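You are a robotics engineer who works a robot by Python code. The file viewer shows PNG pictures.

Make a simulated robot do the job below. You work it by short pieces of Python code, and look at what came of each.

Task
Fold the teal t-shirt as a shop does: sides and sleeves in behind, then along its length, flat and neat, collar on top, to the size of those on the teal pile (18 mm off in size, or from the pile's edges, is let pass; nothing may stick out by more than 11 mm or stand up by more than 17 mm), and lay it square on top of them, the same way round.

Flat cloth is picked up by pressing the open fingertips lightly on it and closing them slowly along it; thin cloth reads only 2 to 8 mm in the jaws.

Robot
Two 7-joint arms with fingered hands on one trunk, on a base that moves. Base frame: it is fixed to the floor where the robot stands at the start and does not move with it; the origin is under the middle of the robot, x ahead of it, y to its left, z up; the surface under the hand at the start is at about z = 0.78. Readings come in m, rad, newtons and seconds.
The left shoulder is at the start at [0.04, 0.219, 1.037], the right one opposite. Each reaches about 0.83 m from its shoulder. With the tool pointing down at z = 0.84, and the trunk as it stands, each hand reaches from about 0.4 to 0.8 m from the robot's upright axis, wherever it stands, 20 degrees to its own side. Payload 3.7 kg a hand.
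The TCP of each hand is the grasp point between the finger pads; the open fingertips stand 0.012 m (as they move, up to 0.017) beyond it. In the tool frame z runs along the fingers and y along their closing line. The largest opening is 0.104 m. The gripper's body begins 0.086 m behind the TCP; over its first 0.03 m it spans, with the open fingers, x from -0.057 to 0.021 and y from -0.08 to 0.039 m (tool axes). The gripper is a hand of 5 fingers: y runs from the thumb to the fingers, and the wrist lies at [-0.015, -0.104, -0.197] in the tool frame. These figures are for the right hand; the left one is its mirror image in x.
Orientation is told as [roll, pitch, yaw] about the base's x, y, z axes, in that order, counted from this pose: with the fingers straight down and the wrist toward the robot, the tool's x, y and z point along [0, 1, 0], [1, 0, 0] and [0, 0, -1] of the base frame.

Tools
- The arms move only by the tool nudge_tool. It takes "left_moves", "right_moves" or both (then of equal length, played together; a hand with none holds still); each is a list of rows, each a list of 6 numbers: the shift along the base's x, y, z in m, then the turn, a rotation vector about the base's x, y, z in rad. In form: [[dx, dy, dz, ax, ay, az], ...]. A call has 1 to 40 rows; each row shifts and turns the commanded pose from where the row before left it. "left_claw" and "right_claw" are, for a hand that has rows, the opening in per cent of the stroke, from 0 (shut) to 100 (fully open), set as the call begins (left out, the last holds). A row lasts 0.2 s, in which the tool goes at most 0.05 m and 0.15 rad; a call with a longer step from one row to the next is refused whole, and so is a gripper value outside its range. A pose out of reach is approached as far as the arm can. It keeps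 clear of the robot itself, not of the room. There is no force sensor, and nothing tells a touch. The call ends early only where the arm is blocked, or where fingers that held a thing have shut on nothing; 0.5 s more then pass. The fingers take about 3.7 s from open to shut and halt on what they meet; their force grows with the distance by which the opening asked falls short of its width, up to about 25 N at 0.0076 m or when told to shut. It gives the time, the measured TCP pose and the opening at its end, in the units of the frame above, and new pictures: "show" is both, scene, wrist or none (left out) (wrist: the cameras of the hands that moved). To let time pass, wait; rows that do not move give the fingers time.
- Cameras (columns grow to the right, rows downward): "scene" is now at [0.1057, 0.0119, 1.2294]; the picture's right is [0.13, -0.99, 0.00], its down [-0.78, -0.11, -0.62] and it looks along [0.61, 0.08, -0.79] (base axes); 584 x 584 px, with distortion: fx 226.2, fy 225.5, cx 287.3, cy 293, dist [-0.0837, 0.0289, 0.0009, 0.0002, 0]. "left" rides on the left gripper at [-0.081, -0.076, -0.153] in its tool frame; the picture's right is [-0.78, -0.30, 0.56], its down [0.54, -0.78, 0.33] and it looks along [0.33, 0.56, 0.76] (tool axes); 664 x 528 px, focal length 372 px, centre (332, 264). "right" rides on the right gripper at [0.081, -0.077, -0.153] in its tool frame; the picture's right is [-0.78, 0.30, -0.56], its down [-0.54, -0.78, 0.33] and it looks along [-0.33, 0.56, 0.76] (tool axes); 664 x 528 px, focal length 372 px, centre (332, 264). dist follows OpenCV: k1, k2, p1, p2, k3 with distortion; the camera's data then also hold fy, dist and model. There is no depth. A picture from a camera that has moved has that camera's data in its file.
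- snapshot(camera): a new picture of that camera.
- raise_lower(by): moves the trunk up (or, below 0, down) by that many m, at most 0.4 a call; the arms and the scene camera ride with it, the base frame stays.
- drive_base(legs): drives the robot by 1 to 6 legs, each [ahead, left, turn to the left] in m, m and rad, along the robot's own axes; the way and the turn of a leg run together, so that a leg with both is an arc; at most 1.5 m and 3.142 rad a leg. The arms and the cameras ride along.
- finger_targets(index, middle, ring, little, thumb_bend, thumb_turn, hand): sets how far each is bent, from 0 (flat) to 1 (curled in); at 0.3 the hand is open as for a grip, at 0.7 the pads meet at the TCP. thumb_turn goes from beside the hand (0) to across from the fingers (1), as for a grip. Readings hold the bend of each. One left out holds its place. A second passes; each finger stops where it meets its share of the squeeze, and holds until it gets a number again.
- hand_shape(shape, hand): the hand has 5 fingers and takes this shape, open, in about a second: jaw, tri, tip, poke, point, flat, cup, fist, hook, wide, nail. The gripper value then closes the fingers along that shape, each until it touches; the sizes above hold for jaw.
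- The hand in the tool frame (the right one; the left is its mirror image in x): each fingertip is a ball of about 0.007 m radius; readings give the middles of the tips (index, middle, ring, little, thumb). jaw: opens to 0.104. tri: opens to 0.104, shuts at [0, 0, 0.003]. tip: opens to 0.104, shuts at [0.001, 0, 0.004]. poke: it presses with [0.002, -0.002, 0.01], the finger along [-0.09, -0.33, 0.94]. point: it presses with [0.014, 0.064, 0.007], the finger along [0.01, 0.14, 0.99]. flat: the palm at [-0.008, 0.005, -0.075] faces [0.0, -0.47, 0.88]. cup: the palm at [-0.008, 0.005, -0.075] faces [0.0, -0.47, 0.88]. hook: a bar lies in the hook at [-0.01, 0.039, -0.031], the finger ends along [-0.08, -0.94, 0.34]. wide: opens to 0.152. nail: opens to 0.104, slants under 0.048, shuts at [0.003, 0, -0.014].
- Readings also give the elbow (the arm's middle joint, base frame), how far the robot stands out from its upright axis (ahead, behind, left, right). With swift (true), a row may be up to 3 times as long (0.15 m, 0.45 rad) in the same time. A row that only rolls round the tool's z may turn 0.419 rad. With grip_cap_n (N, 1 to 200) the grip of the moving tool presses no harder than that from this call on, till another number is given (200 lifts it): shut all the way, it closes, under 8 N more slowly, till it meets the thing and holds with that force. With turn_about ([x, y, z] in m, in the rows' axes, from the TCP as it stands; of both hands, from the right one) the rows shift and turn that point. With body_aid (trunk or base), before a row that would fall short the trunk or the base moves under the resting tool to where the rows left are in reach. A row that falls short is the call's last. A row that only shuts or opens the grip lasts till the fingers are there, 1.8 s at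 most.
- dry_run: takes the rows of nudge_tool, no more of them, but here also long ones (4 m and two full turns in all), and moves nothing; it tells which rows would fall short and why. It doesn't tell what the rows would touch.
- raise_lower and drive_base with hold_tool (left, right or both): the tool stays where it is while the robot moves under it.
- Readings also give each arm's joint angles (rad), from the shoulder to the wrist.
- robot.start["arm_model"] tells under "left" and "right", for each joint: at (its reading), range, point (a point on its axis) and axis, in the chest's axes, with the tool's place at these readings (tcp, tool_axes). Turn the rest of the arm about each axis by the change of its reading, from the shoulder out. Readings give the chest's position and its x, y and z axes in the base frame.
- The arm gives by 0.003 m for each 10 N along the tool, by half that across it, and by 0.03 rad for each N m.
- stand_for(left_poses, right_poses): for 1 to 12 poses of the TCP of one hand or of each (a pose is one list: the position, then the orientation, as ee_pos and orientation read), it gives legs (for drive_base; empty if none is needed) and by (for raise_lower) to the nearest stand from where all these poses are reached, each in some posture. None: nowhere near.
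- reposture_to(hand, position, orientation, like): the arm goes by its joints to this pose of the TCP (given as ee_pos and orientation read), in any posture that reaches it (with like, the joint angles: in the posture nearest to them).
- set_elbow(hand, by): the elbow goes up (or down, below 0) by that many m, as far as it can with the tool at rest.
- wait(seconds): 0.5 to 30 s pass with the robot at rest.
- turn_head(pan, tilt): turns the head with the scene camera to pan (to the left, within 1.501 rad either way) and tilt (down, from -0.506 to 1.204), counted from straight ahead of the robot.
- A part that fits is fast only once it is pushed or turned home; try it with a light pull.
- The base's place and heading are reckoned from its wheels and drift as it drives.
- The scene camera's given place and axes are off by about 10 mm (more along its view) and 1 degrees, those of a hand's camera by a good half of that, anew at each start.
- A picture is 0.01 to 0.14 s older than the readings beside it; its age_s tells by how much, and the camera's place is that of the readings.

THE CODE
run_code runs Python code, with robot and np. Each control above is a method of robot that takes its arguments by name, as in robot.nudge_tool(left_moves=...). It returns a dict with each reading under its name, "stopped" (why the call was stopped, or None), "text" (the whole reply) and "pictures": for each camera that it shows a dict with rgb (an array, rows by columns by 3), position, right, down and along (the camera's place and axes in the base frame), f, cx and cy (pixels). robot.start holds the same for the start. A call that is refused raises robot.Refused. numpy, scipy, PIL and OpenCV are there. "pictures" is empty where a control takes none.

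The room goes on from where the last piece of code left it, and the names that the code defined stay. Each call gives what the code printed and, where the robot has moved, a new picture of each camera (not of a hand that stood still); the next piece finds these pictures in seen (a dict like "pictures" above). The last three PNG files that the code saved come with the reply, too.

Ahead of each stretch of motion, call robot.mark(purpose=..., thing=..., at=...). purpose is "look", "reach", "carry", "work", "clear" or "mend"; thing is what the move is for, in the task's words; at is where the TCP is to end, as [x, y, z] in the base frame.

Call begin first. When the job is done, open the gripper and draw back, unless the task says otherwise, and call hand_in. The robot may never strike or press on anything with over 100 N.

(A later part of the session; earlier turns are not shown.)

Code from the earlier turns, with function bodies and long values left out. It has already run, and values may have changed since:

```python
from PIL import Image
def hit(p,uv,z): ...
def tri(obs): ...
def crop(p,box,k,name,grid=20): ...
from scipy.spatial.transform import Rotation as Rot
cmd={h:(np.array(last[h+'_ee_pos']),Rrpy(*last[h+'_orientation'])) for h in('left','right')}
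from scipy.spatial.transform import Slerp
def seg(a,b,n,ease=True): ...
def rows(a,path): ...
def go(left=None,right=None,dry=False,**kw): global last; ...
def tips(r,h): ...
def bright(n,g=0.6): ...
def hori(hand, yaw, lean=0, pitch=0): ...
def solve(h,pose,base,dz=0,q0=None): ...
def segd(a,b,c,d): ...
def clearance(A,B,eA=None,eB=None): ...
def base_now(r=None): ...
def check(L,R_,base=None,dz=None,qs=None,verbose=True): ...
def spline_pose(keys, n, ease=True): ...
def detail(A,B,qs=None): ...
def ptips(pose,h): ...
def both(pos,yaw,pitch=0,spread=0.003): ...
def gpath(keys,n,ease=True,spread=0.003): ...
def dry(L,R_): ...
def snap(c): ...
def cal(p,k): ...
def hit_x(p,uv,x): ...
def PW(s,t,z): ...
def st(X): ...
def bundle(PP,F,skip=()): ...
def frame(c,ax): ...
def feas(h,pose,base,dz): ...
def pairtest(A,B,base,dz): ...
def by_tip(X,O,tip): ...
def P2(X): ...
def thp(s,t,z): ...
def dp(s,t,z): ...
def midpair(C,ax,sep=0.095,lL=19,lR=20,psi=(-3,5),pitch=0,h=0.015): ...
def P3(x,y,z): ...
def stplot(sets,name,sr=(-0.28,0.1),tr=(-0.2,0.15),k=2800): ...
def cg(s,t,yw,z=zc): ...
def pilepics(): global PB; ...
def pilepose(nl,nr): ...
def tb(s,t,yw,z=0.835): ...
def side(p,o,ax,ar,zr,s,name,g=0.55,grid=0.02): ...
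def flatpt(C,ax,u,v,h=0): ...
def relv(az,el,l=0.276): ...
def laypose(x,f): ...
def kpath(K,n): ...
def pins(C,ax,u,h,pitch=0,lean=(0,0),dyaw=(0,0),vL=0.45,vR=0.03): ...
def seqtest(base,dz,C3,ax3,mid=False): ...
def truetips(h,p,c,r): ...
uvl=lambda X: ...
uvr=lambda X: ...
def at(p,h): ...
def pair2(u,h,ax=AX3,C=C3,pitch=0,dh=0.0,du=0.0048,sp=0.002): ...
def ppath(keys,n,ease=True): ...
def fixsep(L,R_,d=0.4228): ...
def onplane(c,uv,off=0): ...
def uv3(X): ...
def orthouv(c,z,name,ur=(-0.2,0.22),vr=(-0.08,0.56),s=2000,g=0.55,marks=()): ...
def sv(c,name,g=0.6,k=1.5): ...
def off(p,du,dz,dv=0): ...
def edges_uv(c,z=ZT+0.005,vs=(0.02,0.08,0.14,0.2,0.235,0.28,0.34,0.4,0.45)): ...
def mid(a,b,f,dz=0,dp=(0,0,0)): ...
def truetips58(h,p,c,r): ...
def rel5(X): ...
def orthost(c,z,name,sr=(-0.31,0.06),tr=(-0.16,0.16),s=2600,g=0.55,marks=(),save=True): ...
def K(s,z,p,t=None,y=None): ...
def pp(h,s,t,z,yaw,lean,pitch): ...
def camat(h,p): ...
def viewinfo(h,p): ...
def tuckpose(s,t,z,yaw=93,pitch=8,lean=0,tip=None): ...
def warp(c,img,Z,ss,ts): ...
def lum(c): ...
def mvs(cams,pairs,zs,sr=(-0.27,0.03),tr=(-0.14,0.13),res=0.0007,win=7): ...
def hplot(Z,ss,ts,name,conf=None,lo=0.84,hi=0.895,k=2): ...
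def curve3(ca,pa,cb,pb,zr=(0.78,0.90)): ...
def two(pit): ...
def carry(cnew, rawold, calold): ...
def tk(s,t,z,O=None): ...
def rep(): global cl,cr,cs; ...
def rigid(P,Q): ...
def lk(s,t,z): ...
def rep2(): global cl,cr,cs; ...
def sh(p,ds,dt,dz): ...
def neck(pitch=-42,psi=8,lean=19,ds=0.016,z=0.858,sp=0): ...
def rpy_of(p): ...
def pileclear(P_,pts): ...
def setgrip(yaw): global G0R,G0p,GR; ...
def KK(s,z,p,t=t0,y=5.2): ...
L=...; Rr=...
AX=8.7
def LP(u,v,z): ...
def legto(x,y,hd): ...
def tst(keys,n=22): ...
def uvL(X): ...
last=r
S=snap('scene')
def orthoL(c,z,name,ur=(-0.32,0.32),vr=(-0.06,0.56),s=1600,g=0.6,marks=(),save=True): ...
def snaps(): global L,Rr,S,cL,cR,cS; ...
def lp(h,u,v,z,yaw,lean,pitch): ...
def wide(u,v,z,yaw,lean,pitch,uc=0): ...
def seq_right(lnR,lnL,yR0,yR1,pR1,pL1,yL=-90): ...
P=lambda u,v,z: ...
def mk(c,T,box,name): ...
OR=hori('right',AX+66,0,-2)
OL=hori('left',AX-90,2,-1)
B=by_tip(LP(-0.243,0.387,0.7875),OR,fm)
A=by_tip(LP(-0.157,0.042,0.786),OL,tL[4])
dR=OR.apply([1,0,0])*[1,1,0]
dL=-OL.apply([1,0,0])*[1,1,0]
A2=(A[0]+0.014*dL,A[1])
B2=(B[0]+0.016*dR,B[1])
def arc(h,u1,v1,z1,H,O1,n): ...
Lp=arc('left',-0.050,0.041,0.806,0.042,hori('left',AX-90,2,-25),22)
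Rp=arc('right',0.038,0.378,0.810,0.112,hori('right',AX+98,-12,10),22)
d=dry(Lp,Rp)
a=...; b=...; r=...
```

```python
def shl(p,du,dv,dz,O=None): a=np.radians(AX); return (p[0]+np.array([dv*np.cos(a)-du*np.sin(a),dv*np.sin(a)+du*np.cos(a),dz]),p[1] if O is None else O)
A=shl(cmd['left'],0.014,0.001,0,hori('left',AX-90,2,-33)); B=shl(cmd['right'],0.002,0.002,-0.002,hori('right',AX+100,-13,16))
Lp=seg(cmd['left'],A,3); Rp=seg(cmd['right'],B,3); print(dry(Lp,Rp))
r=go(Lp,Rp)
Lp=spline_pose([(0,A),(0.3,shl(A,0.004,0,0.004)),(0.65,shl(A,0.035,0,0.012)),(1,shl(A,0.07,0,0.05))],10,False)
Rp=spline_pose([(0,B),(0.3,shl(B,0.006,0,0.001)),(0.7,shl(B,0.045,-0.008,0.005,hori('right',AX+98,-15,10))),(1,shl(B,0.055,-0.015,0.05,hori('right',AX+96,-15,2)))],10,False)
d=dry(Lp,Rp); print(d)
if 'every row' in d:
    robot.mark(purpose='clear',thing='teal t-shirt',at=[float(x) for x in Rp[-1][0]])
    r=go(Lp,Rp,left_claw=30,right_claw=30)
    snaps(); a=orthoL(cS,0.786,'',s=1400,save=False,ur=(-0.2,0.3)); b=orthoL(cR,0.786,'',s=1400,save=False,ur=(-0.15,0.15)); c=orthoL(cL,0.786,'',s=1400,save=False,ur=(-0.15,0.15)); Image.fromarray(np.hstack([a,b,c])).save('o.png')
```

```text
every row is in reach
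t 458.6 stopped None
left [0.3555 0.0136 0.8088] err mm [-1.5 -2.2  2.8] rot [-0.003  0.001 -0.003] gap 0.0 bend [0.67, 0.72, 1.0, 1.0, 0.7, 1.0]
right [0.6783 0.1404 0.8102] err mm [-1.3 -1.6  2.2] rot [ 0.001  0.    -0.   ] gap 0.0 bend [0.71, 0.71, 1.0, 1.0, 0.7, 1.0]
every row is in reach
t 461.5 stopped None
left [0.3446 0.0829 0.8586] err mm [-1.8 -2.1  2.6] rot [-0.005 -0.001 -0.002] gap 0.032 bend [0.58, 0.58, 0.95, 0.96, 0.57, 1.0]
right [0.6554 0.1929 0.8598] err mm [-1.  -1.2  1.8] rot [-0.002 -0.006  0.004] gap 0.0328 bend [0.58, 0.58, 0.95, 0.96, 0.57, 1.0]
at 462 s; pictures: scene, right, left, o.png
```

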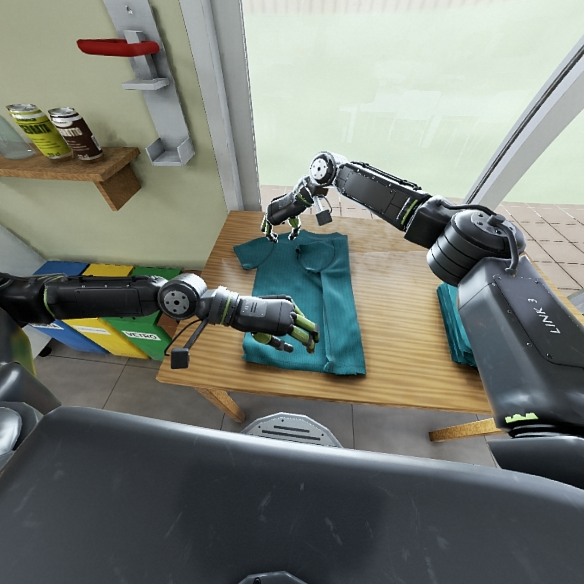

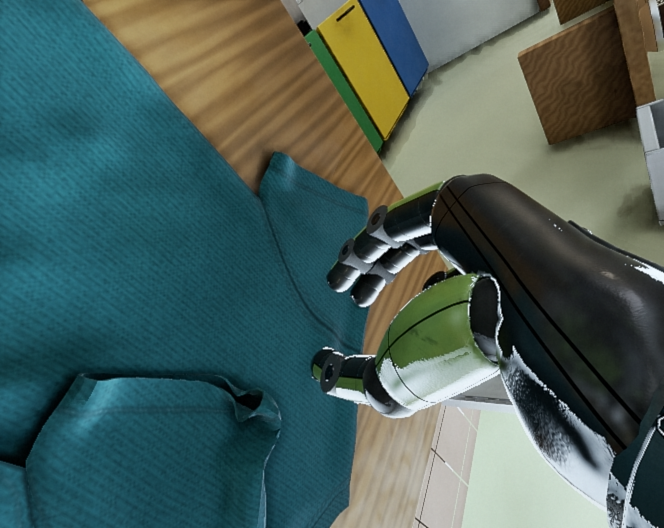

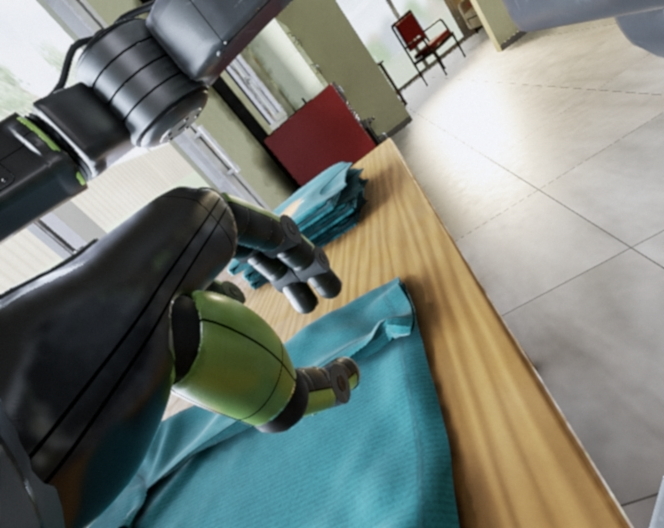

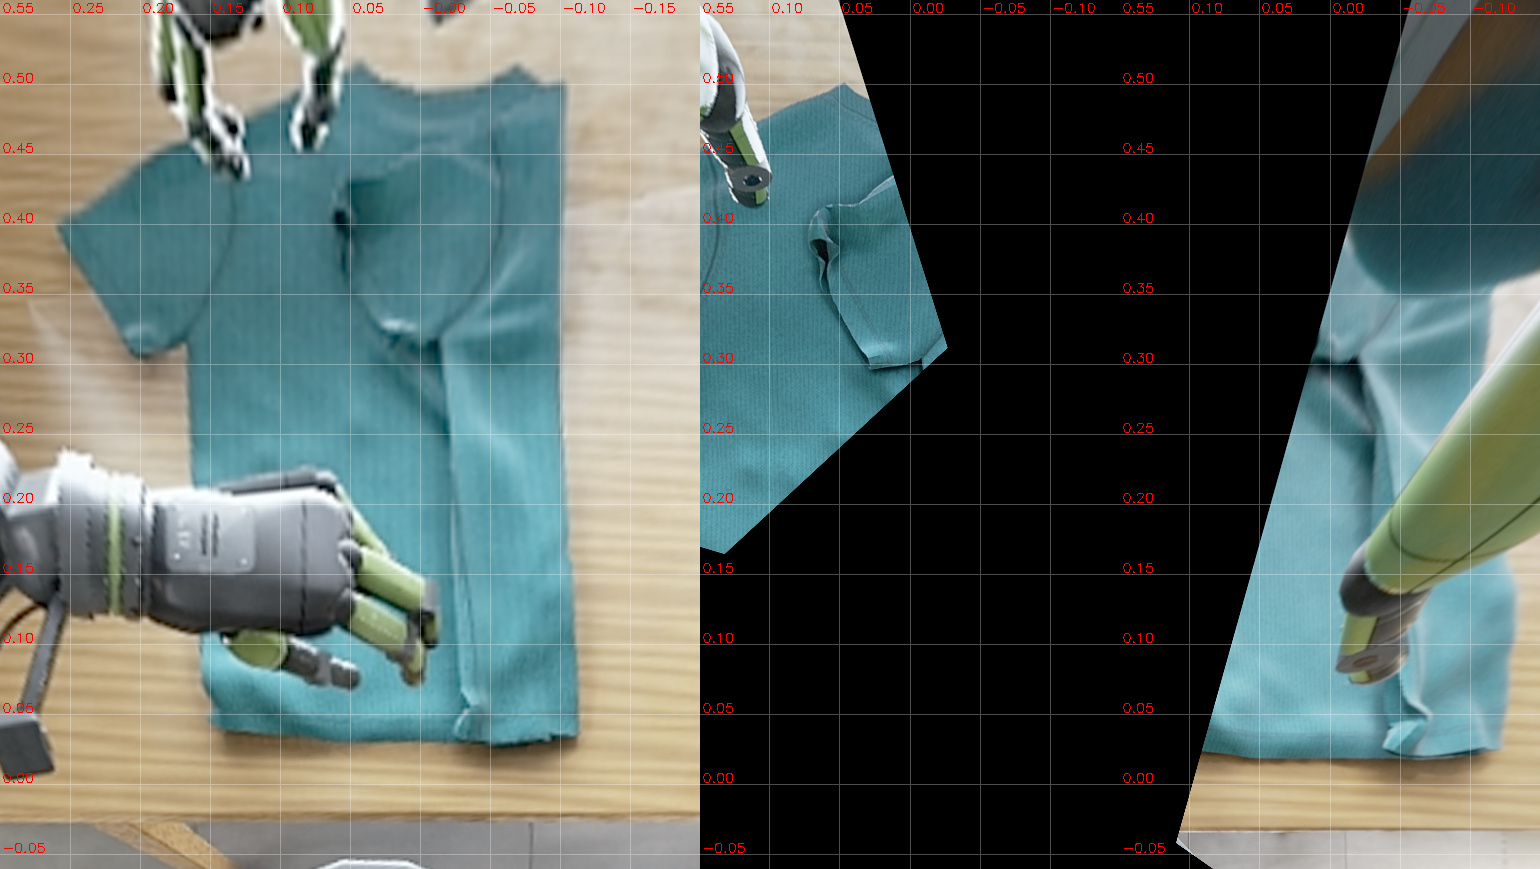

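```python
crop(Rr,(150,340,320,500),6,'c.png',grid=20); bright('c.png')
crop(L,(340,265,440,365),9,'c2.png',grid=20); bright('c2.png')
crop(S,(290,230,360,300),12,'c3.png',grid=10); bright('c3.png')
```

```text
at 462 s; pictures: c.png, c2.png, c3.png
```

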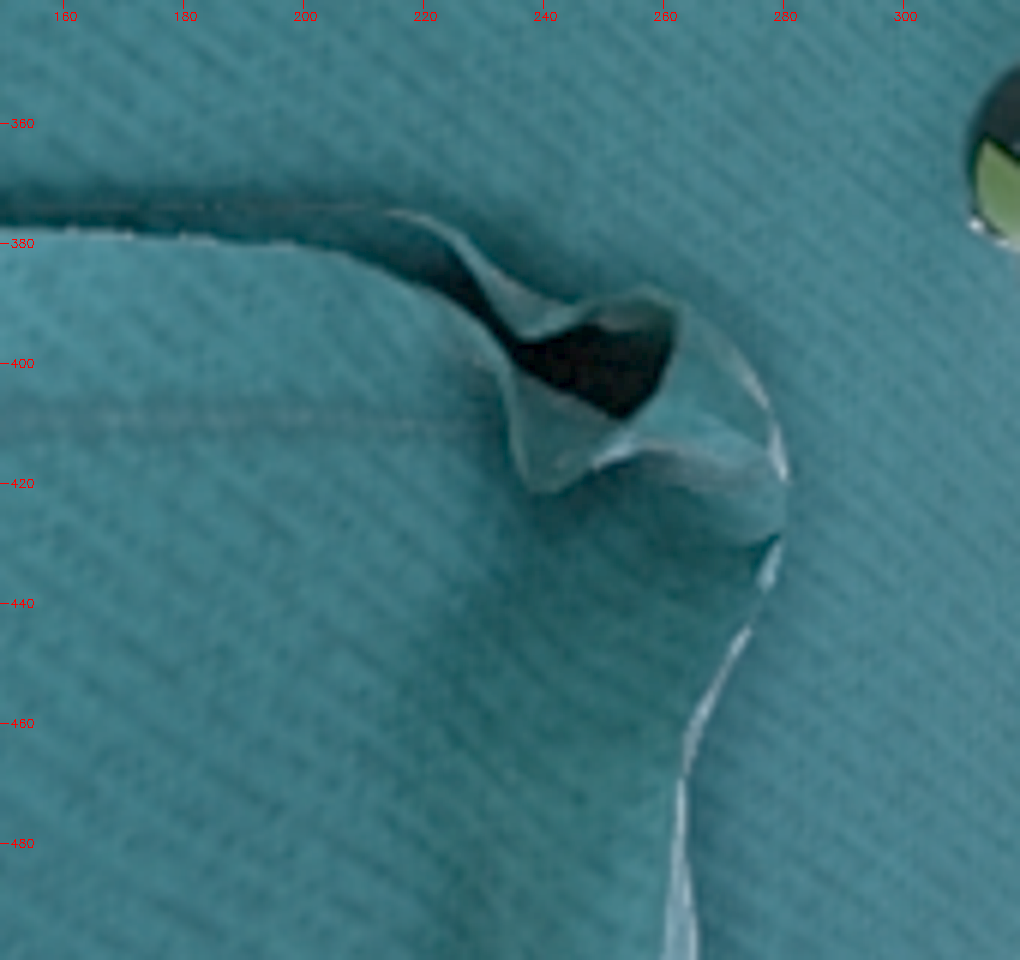

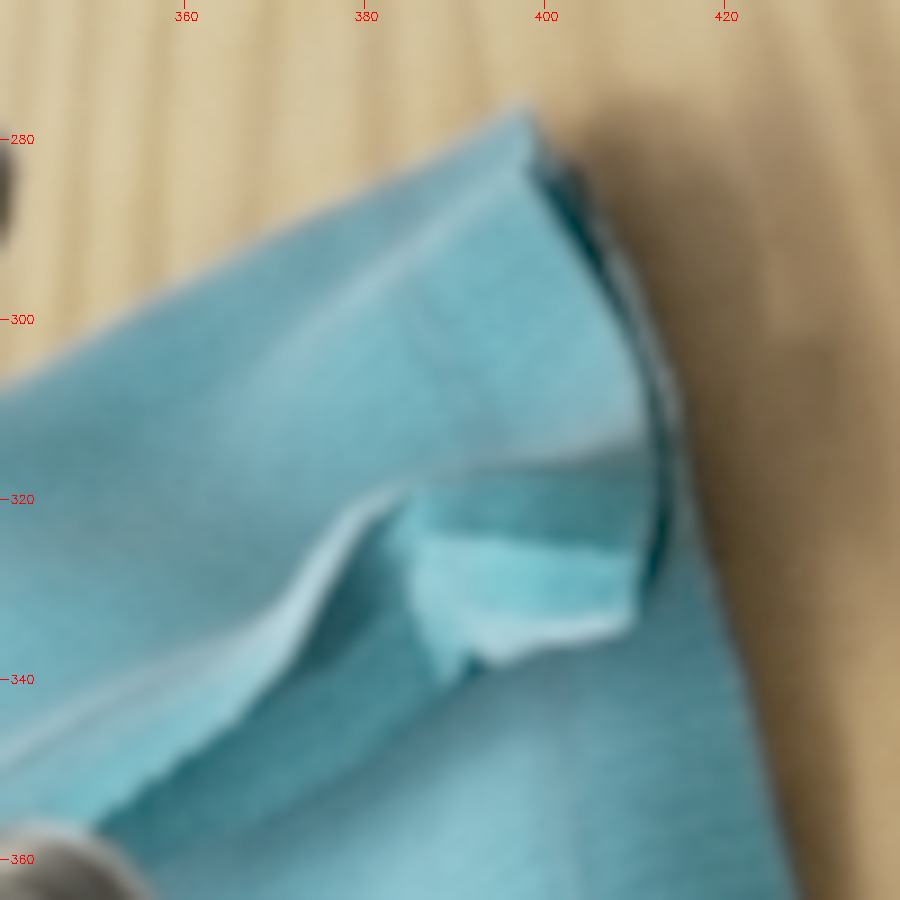

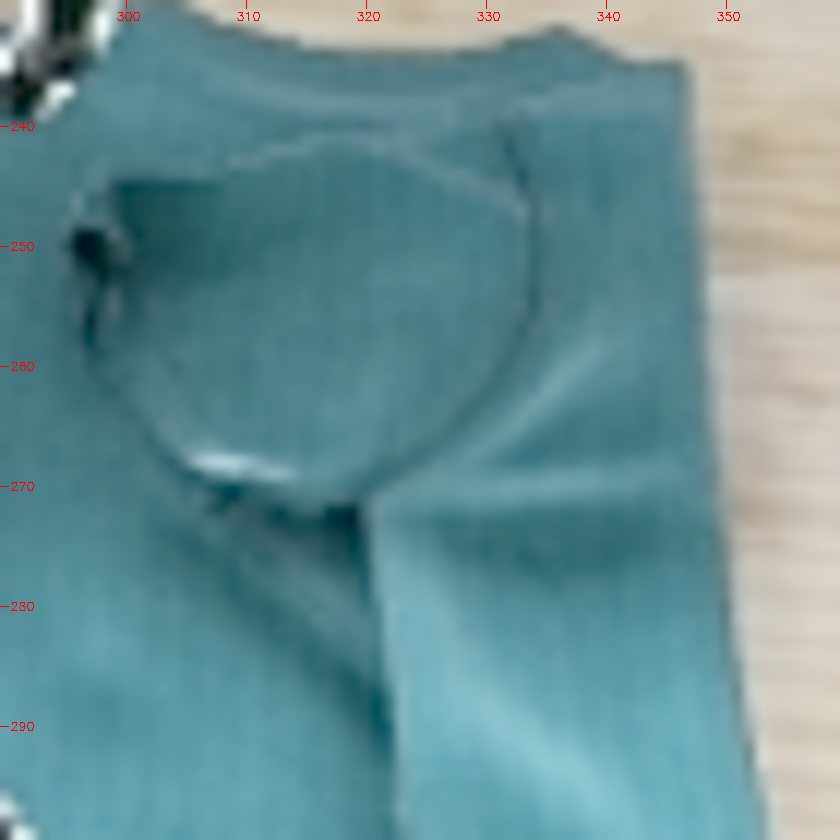

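```python
F={'nL':{'scene':(302.3,229.3),'right':(350,505)},'slvLt':{'scene':(232.6,246.8),'right':(368,199)},'slvLb':{'scene':(243,269),'right':(276,152)},'pitL':{'scene':(257,267),'right':(259,196)},
   'pit':{'scene':(320,271.5),'right':(25,466)},'hole':{'scene':(297,250),'right':(250,400)},'peak':{'scene':(300.5,251),'right':(241,421)},'corner':{'scene':(298.6,244.6),'right':(279,428)},'low':{'scene':(305,267.5),'right':(82,375)}}
for n,o in F.items():
    X,e_=tri([(cS,o['scene']),(cR,o['right'])]); print(n,uvL(X).round(3),X[2].round(3),np.round(e_,4))
crop(S,(225,222,375,385),6,'c3.png',grid=10); bright('c3.png')
```

```text
nL [0.045 0.48 ] 0.807 [0.0023 0.0023]
slvLt [0.253 0.381] 0.799 [0.0013 0.0013]
slvLb [0.201 0.295] 0.796 [0.0005 0.0005]
pitL [0.163 0.305] 0.798 [0.0007 0.0007]
pit [-0.009  0.299] 0.806 [0.0034 0.0034]
hole [0.054 0.357] 0.825 [0.0013 0.0013]
peak [0.045 0.362] 0.819 [0.0004 0.0004]
corner [0.052 0.38 ] 0.826 [0.0011 0.0011]
low [0.027 0.289] 0.827 [0.0022 0.0022]
at 462 s; pictures: c3.png
```

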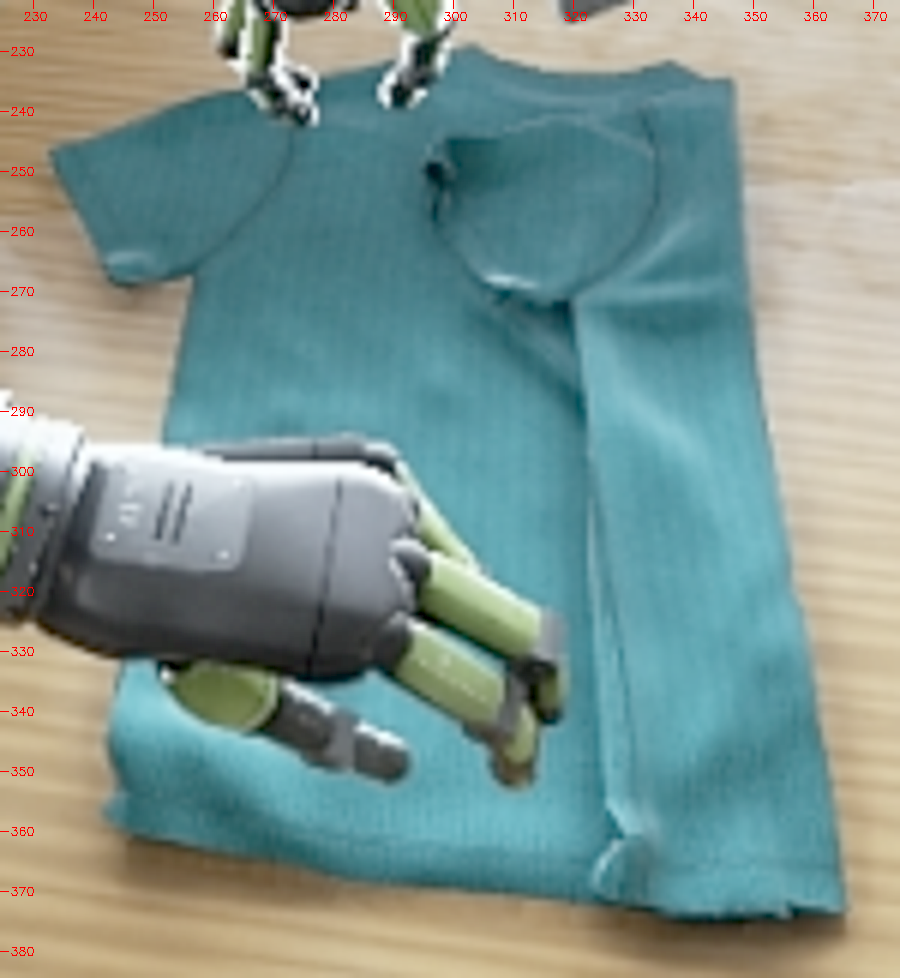

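```python
t45L=np.array([[-0.0099,0.030,0.004],[0.009,0.030,0.0036],[0,0,0],[0,0,0],[0.0005,-0.032,0.0043]]); t45R=t45L*[-1,1,1]
OL=hori('left',AX-66,0,-1); OR=hori('right',AX+90,2,-1)
A=by_tip(LP(0.229,0.385,0.825),OL,(t45L[0]+t45L[1])/2); B=by_tip(LP(0.118,0.052,0.835),OR,t45R[4])
best=None
Lk=[(0,cmd['left']),(0.35,lp('left',0.20,0.10,0.88,-82,2,-18)),(0.7,lp('left',0.255,0.30,0.87,-72,0,-6)),(1,A)]
Rk=[(0,cmd['right']),(0.35,lp('right',0.02,0.27,0.885,94,-10,0)),(0.7,lp('right',0.06,0.10,0.875,91,-3,-1)),(1,B)]
Lp=spline_pose(Lk,18); Rp=spline_pose(Rk,18)
print(np.abs(np.array(rows(cmd['left'],Lp))).max(0),np.abs(np.array(rows(cmd['right'],Rp))).max(0))
o,q=check(Lp,Rp); print(q); d=dry(Lp,Rp); print(d)
```

```text
[0.04762206 0.0283746  0.00811681 0.04645012 0.00990417 0.0387088 ] [0.04078735 0.01679972 0.00674327 0.00265254 0.02584734 0.01157368]
[(0, 0, 148), (0, 0, 156), (0, 0, 168), (0, 0, 171), (0, 0, 163), (0, 0, 155), (0, 0, 144), (0, 0, 120), (0, 0, 103), (0, 0, 118), (0, 0, 156), (0, 0, 189), (0, 0, 202), (0, 0, 199), (0, 0, 195), (0, 0, 191), (0, 0, 186), (0, 0, 181)]
{'left': array([ 1.44757095,  0.76783837, -1.44562376,  1.11516382,  1.97468165,
       -1.11205829, -0.89275352]), 'right': array([ 1.6701497 ,  0.21944776, -1.7266631 ,  2.03300921,  1.46451129,
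       -0.75346853,  0.27448571])}
every row is in reach
at 462 s; pictures: scene
```

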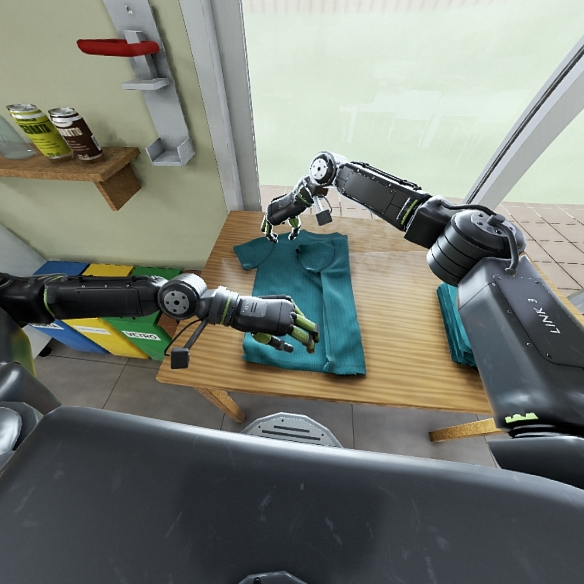

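```python
for nm,uv in(('shelf front corner',(97,181)),('shelf back corner',(138,147)),('front left',(0,176))):
    print(nm,[hit(cS,uv,z).round(2).tolist() for z in(0.85,0.95,1.0,1.05)])
print('wall foot',hit(cS,(190,270),0.45).round(2), 'bin front',hit(cS,(130,310),0.45).round(2))
base,dz=base_now(); q_=np.array(last['left_joint angles']); Rb=Rot.from_euler('z',base[2],degrees=True); E=[]
for p in Lp:
    q_,e_,P_=solve('left',p,base,dz,q_); E.append(Rb.apply(P_[3])+np.array([base[0],base[1],1.0365+dz]))
print(np.round(E,2).tolist())
print(tri([(cS,(97,181)),(cR,(517,55))]),tri([(cS,(138,147)),(cR,(613,8))]))
sv(Rr,'r.png')
```

```text
shelf front corner [[0.84, 1.02, 0.85], [0.68, 0.78, 0.95], [0.59, 0.66, 1.0], [0.51, 0.55, 1.05]]
shelf back corner [[1.21, 1.11, 0.85], [0.95, 0.85, 0.95], [0.82, 0.72, 1.0], [0.69, 0.59, 1.05]]
front left [[0.77, 1.42, 0.85], [0.62, 1.08, 0.95], [0.55, 0.91, 1.0], [0.47, 0.74, 1.05]]
wall foot [0.8  0.71 0.45] bin front [0.52 0.85 0.45]
[[0.21, 0.56, 1.0], [0.18, 0.57, 1.01], [0.16, 0.58, 1.02], [0.14, 0.58, 1.03], [0.13, 0.58, 1.04], [0.11, 0.58, 1.04], [0.11, 0.58, 1.04], [0.12, 0.58, 1.04], [0.15, 0.58, 1.04], [0.19, 0.57, 1.04], [0.22, 0.56, 1.04], [0.24, 0.54, 1.04], [0.26, 0.53, 1.04], [0.27, 0.52, 1.03], [0.29, 0.52, 1.03], [0.29, 0.51, 1.03], [0.3, 0.5, 1.03], [0.3, 0.5, 1.03]]
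(array([0.67867981, 0.80820162, 0.89542471]), [0.045981804913606074, 0.04598180491360627]) (array([0.64453409, 0.56236887, 1.01974265]), [0.04546916502335263, 0.045469165023352735])
at 462 s; pictures: r.png
```

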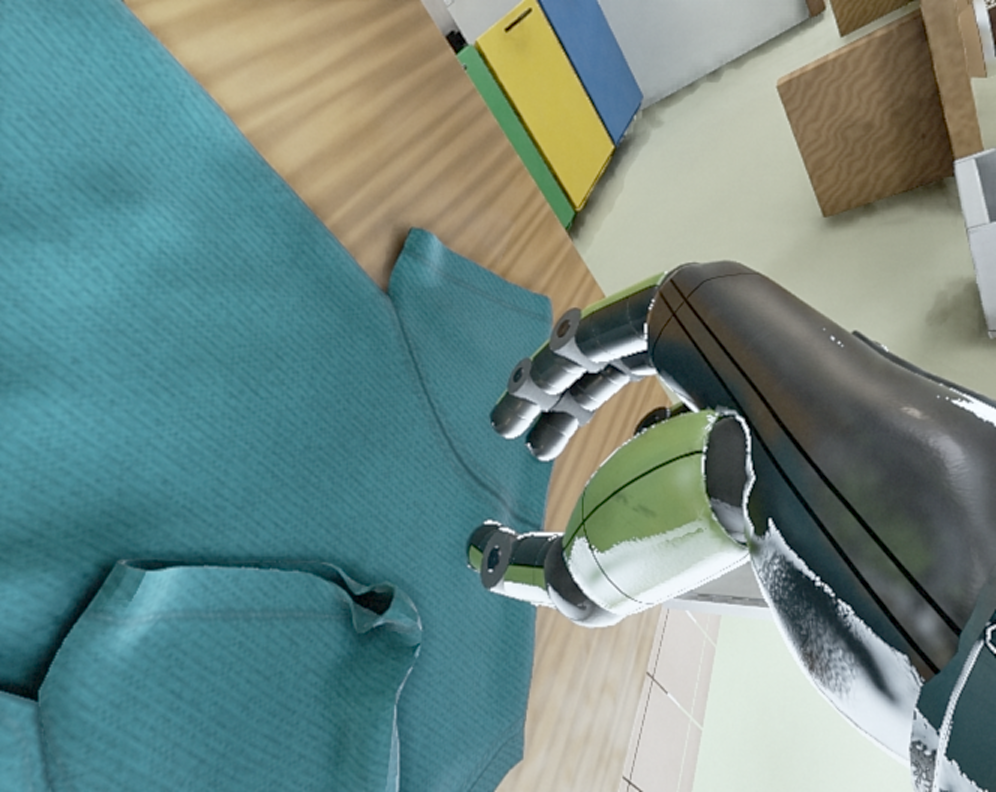

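```python
robot.mark(purpose='reach',thing='teal t-shirt',at=[float(x) for x in A[0]])
r=go(Lp,Rp,left_claw=45,right_claw=45); print(r['right_joint angles'],r['left_joint angles'],r['left_elbow'],r['right_elbow'])
snaps()
a=orthoL(cL,0.785,'',ur=(0.08,0.33),vr=(0.25,0.50),s=2400,save=False,marks=tips(r,'left')[[0,1,4]]); b=orthoL(cR,0.787,'',ur=(0.0,0.25),vr=(-0.05,0.20),s=2400,save=False,marks=tips(r,'right')[[0,1,4]]); Image.fromarray(np.hstack([a,b])).save('o2.png'); sv(Rr,'r.png')
```

```text
Traceback (most recent call last):
  File "code254", line 2, in <module>
    r=go(Lp,Rp,left_claw=45,right_claw=45); print(r['right_joint angles'],r['left_joint angles'],r['left_elbow'],r['right_elbow'])
  File "code6", line 43, in go
    r=robot.nudge_tool(**a,**kw); last=r
Refused: row 10 steps farther than a row can; nothing moved
at 462 s; pictures: scene
```

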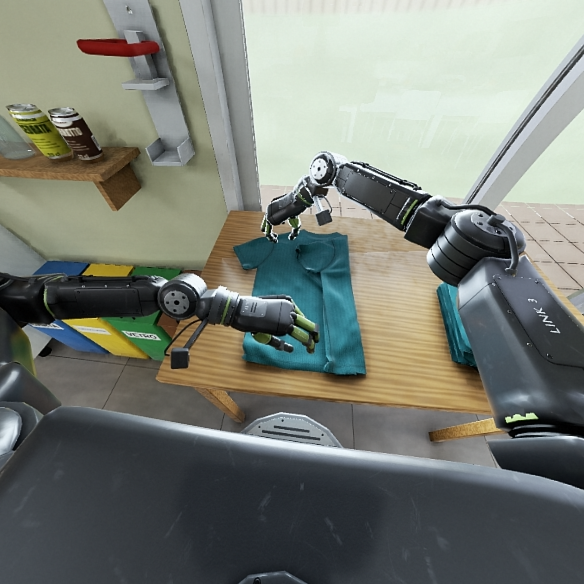

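```python
Lp=spline_pose(Lk,21); Rp=spline_pose(Rk,21)
r=go(Lp,Rp,left_claw=45,right_claw=45); print(r['right_joint angles'],r['left_joint angles'],r['left_elbow'],r['right_elbow'])
snaps()
a=orthoL(cL,0.785,'',ur=(0.08,0.33),vr=(0.25,0.50),s=2400,save=False,marks=tips(r,'left')[[0,1,4]]); b=orthoL(cR,0.787,'',ur=(0.0,0.25),vr=(-0.05,0.20),s=2400,save=False,marks=tips(r,'right')[[0,1,4]]); Image.fromarray(np.hstack([a,b])).save('o2.png'); sv(Rr,'r.png')
```

```text
t 466.4 stopped None
left [0.6385 0.3538 0.8305] err mm [-1.6 -1.3  2.2] rot [-0.    -0.003  0.   ] gap 0.046 bend [0.52, 0.52, 0.95, 0.96, 0.52, 1.0]
right [0.3363 0.2003 0.8419] err mm [-2.1 -0.7  2. ] rot [-0.001 -0.    -0.004] gap 0.0472 bend [0.52, 0.52, 0.95, 0.96, 0.52, 1.0]
[1.679, 0.223, -1.719, 2.049, 1.456, -0.763, 0.3] [1.475, 0.773, -1.477, 1.136, 1.991, -1.1, -0.883] [0.3011, 0.501, 1.0311] [0.4559, -0.1818, 1.0837]
at 466 s; pictures: scene, right, left, o2.png, r.png
```

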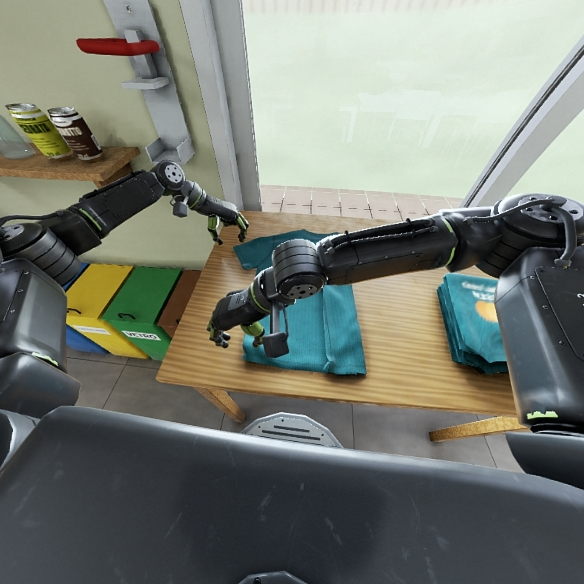

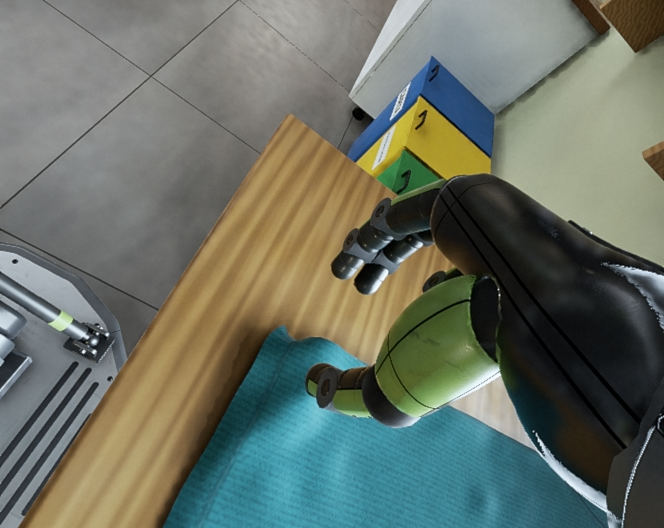

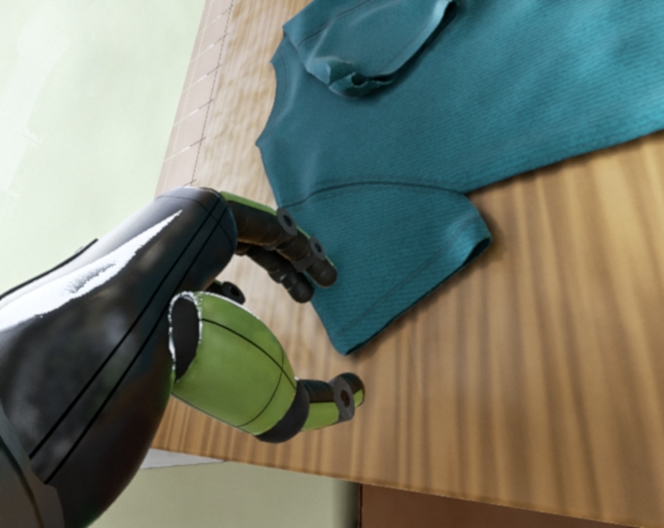

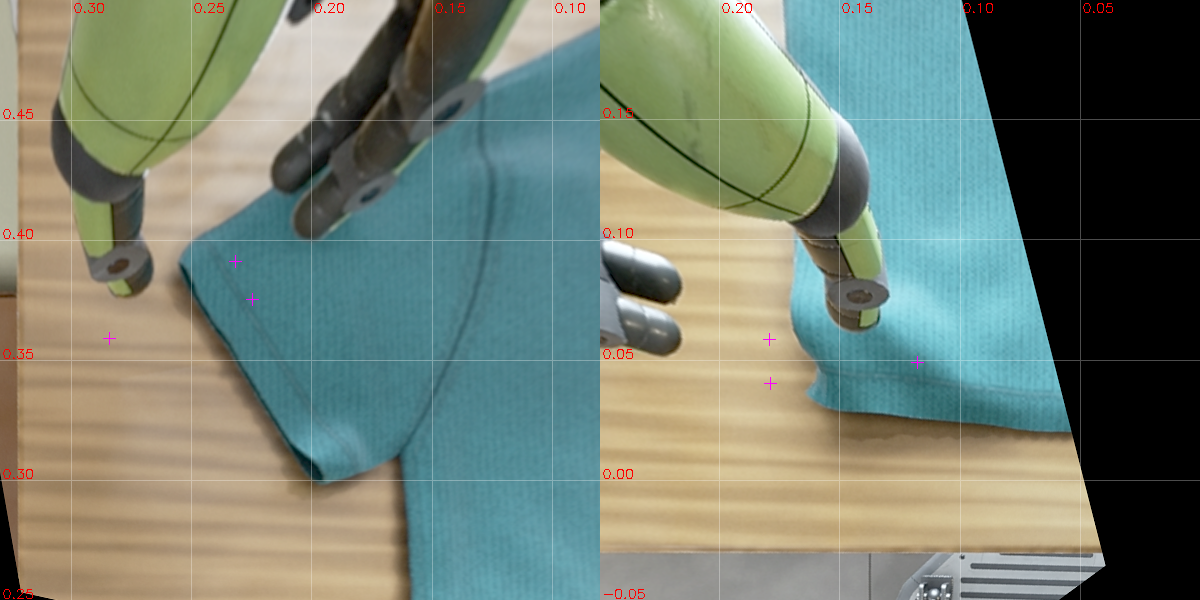

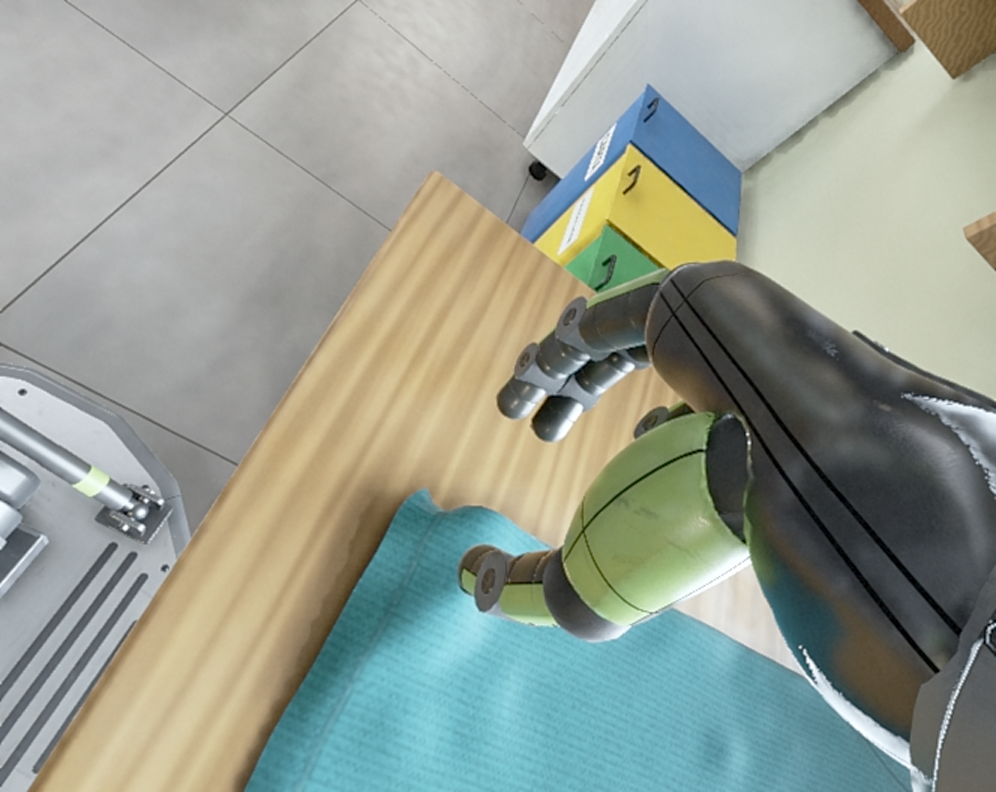

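```python
tR=np.array(r['right_fingertips']); tL=np.array(r['left_fingertips']); fm=(tL[0]+tL[1])/2
OL=hori('left',AX-66,0,-1); OR=hori('right',AX+90,2,-1)
A=by_tip(LP(0.231,0.384,0.786),OL,fm); B=by_tip(LP(0.130,0.047,0.787),OR,tR[4])
Rp=spline_pose([(0,cmd['right']),(0.6,(B[0]+[0,0,0.016],B[1])),(1,B)],6); Lp=spline_pose([(0,cmd['left']),(0.6,(A[0]+[0,0,0.014],A[1])),(1,A)],6)
r=go(Lp,Rp); print(tips(r,'left')[[0,1,4],2],tips(r,'right')[[0,1,4],2])
snaps(); sv(L,'l.png',k=1.2); sv(Rr,'r.png',k=1.2)
```

```text
t 468.3 stopped None
left [0.6378 0.3547 0.792 ] err mm [-1.2 -1.8  2.7] rot [-0.002 -0.004  0.   ] gap 0.0472 bend [0.52, 0.52, 0.95, 0.96, 0.51, 1.0]
right [0.3305 0.211  0.7951] err mm [-1.7 -1.2  4. ] rot [-0.003 -0.    -0.004] gap 0.0476 bend [0.52, 0.52, 0.95, 0.96, 0.51, 1.0]
[0.78852807 0.78863254 0.78844629] [0.79154144 0.79111009 0.791158  ]
at 468 s; pictures: scene, right, left, l.png, r.png
```

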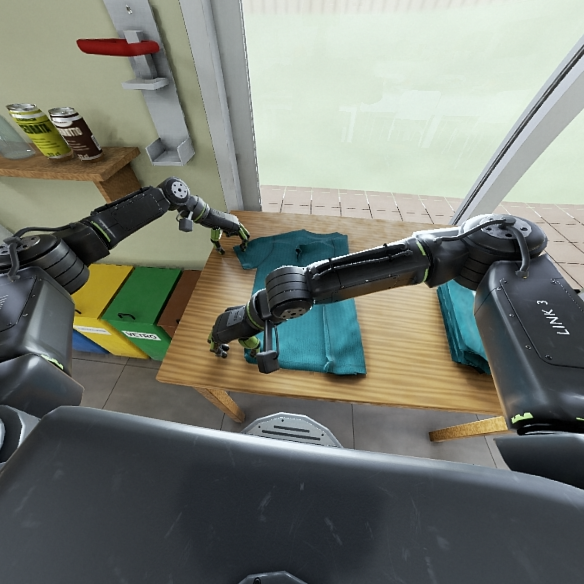

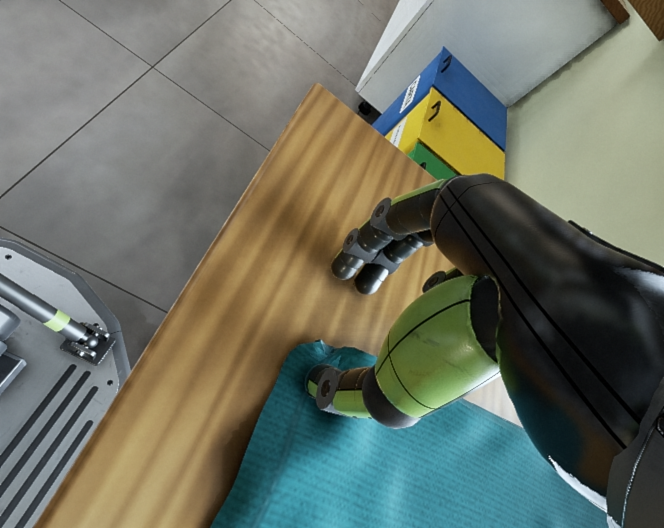

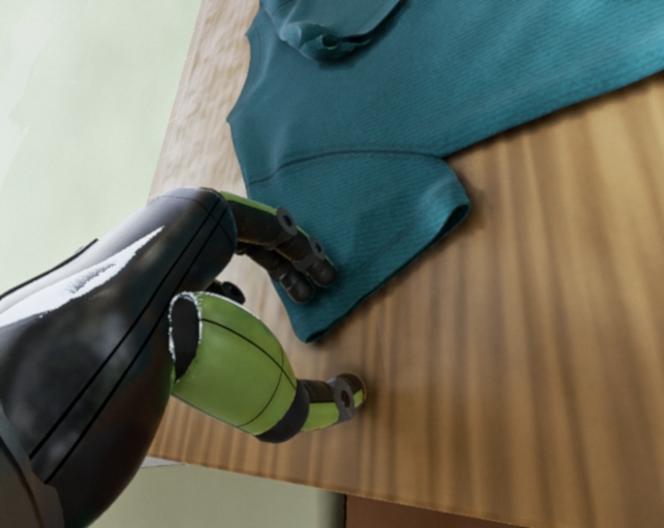

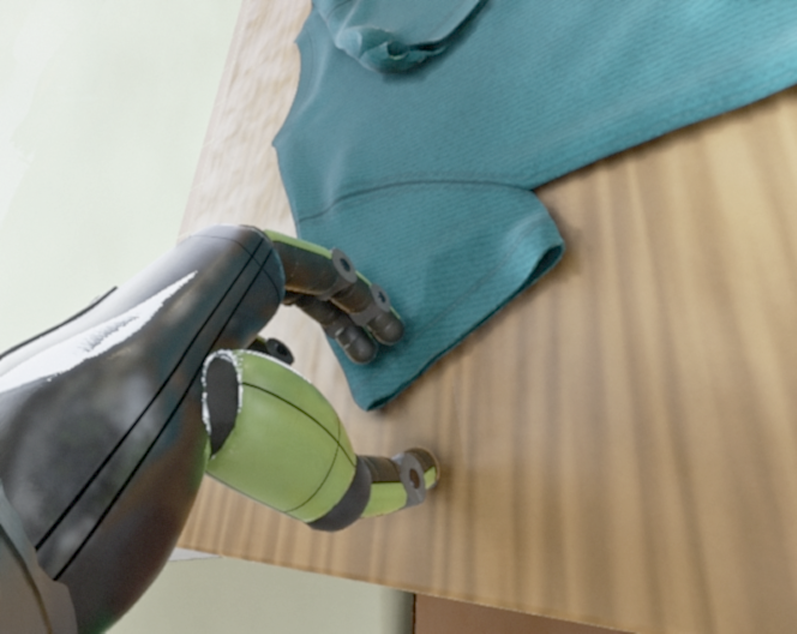

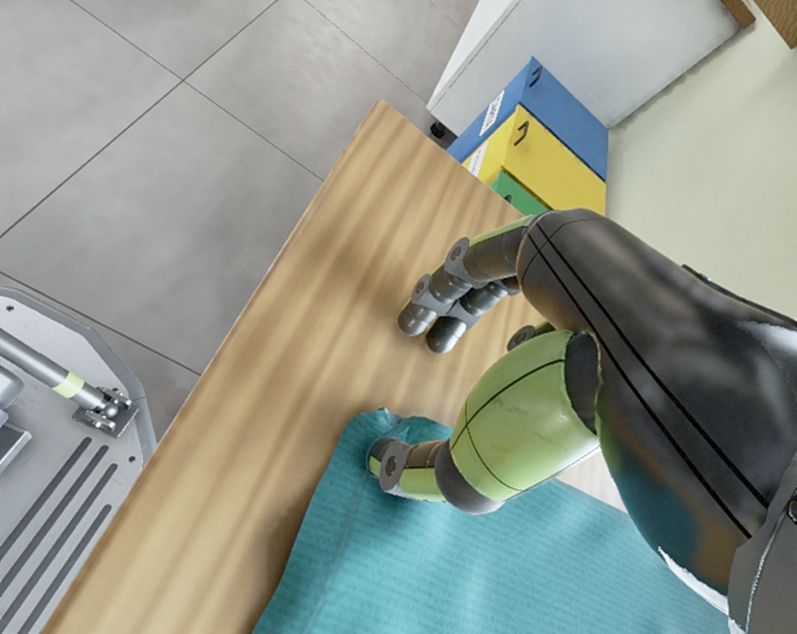

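```python
dL=OL.apply([1,0,0])*[1,1,0]; dR=-OR.apply([1,0,0])*[1,1,0]
A1=(A[0]+[0,0,-0.001],A[1]); A2=(A1[0]+0.014*dL,A[1]); B2=(B[0]+0.014*dR+[0,0,-0.0005],B[1])
r=go([A1]+seg(A1,A2,8,False)+[A2],seg(B,B2,9,False)+[B2],left_claw=0,right_claw=0)
print(r['left_fingertips'],r['right_fingertips'],uvL(cmd['left'][0]),uvL(cmd['right'][0]))
snaps(); sv(Rr,'r.png',k=1.2)
a=orthoL(cS,0.785,'',s=1400,save=False,ur=(-0.2,0.3),marks=[cmd['left'][0],cmd['right'][0]]); b=orthoL(cL,0.785,'',s=1400,save=False,ur=(-0.15,0.3),marks=[cmd['left'][0],cmd['right'][0]]); Image.fromarray(np.hstack([a,b])).save('o.png')
```

```text
t 470.8 stopped None
left [0.6447 0.3416 0.7929] err mm [-1.9 -3.2  4.6] rot [-0.002 -0.004 -0.002] gap 0.0 bend [0.7, 0.71, 0.95, 0.96, 0.7, 1.0]
right [0.3323 0.1979 0.7949] err mm [-2.  -0.5  4.3] rot [-0.003 -0.002 -0.004] gap 0.0056 bend [0.71, 0.72, 0.95, 0.96, 0.58, 1.0]
[[-0.0109, 0.0015, 0.0037], [0.0081, 0.0035, 0.0044], [0.0251, -0.0071, -0.0547], [0.036, -0.0079, -0.0623], [0.0004, -0.0081, 0.0037]] [[0.007, -0.0018, 0.0034], [-0.009, -0.003, 0.0033], [-0.0249, -0.0075, -0.0548], [-0.0373, -0.0077, -0.0631], [0.0004, -0.0226, 0.003]] [0.24540142 0.37808066] [0.14793627 0.04722209]
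at 471 s; pictures: scene, right, left, r.png, o.png
```

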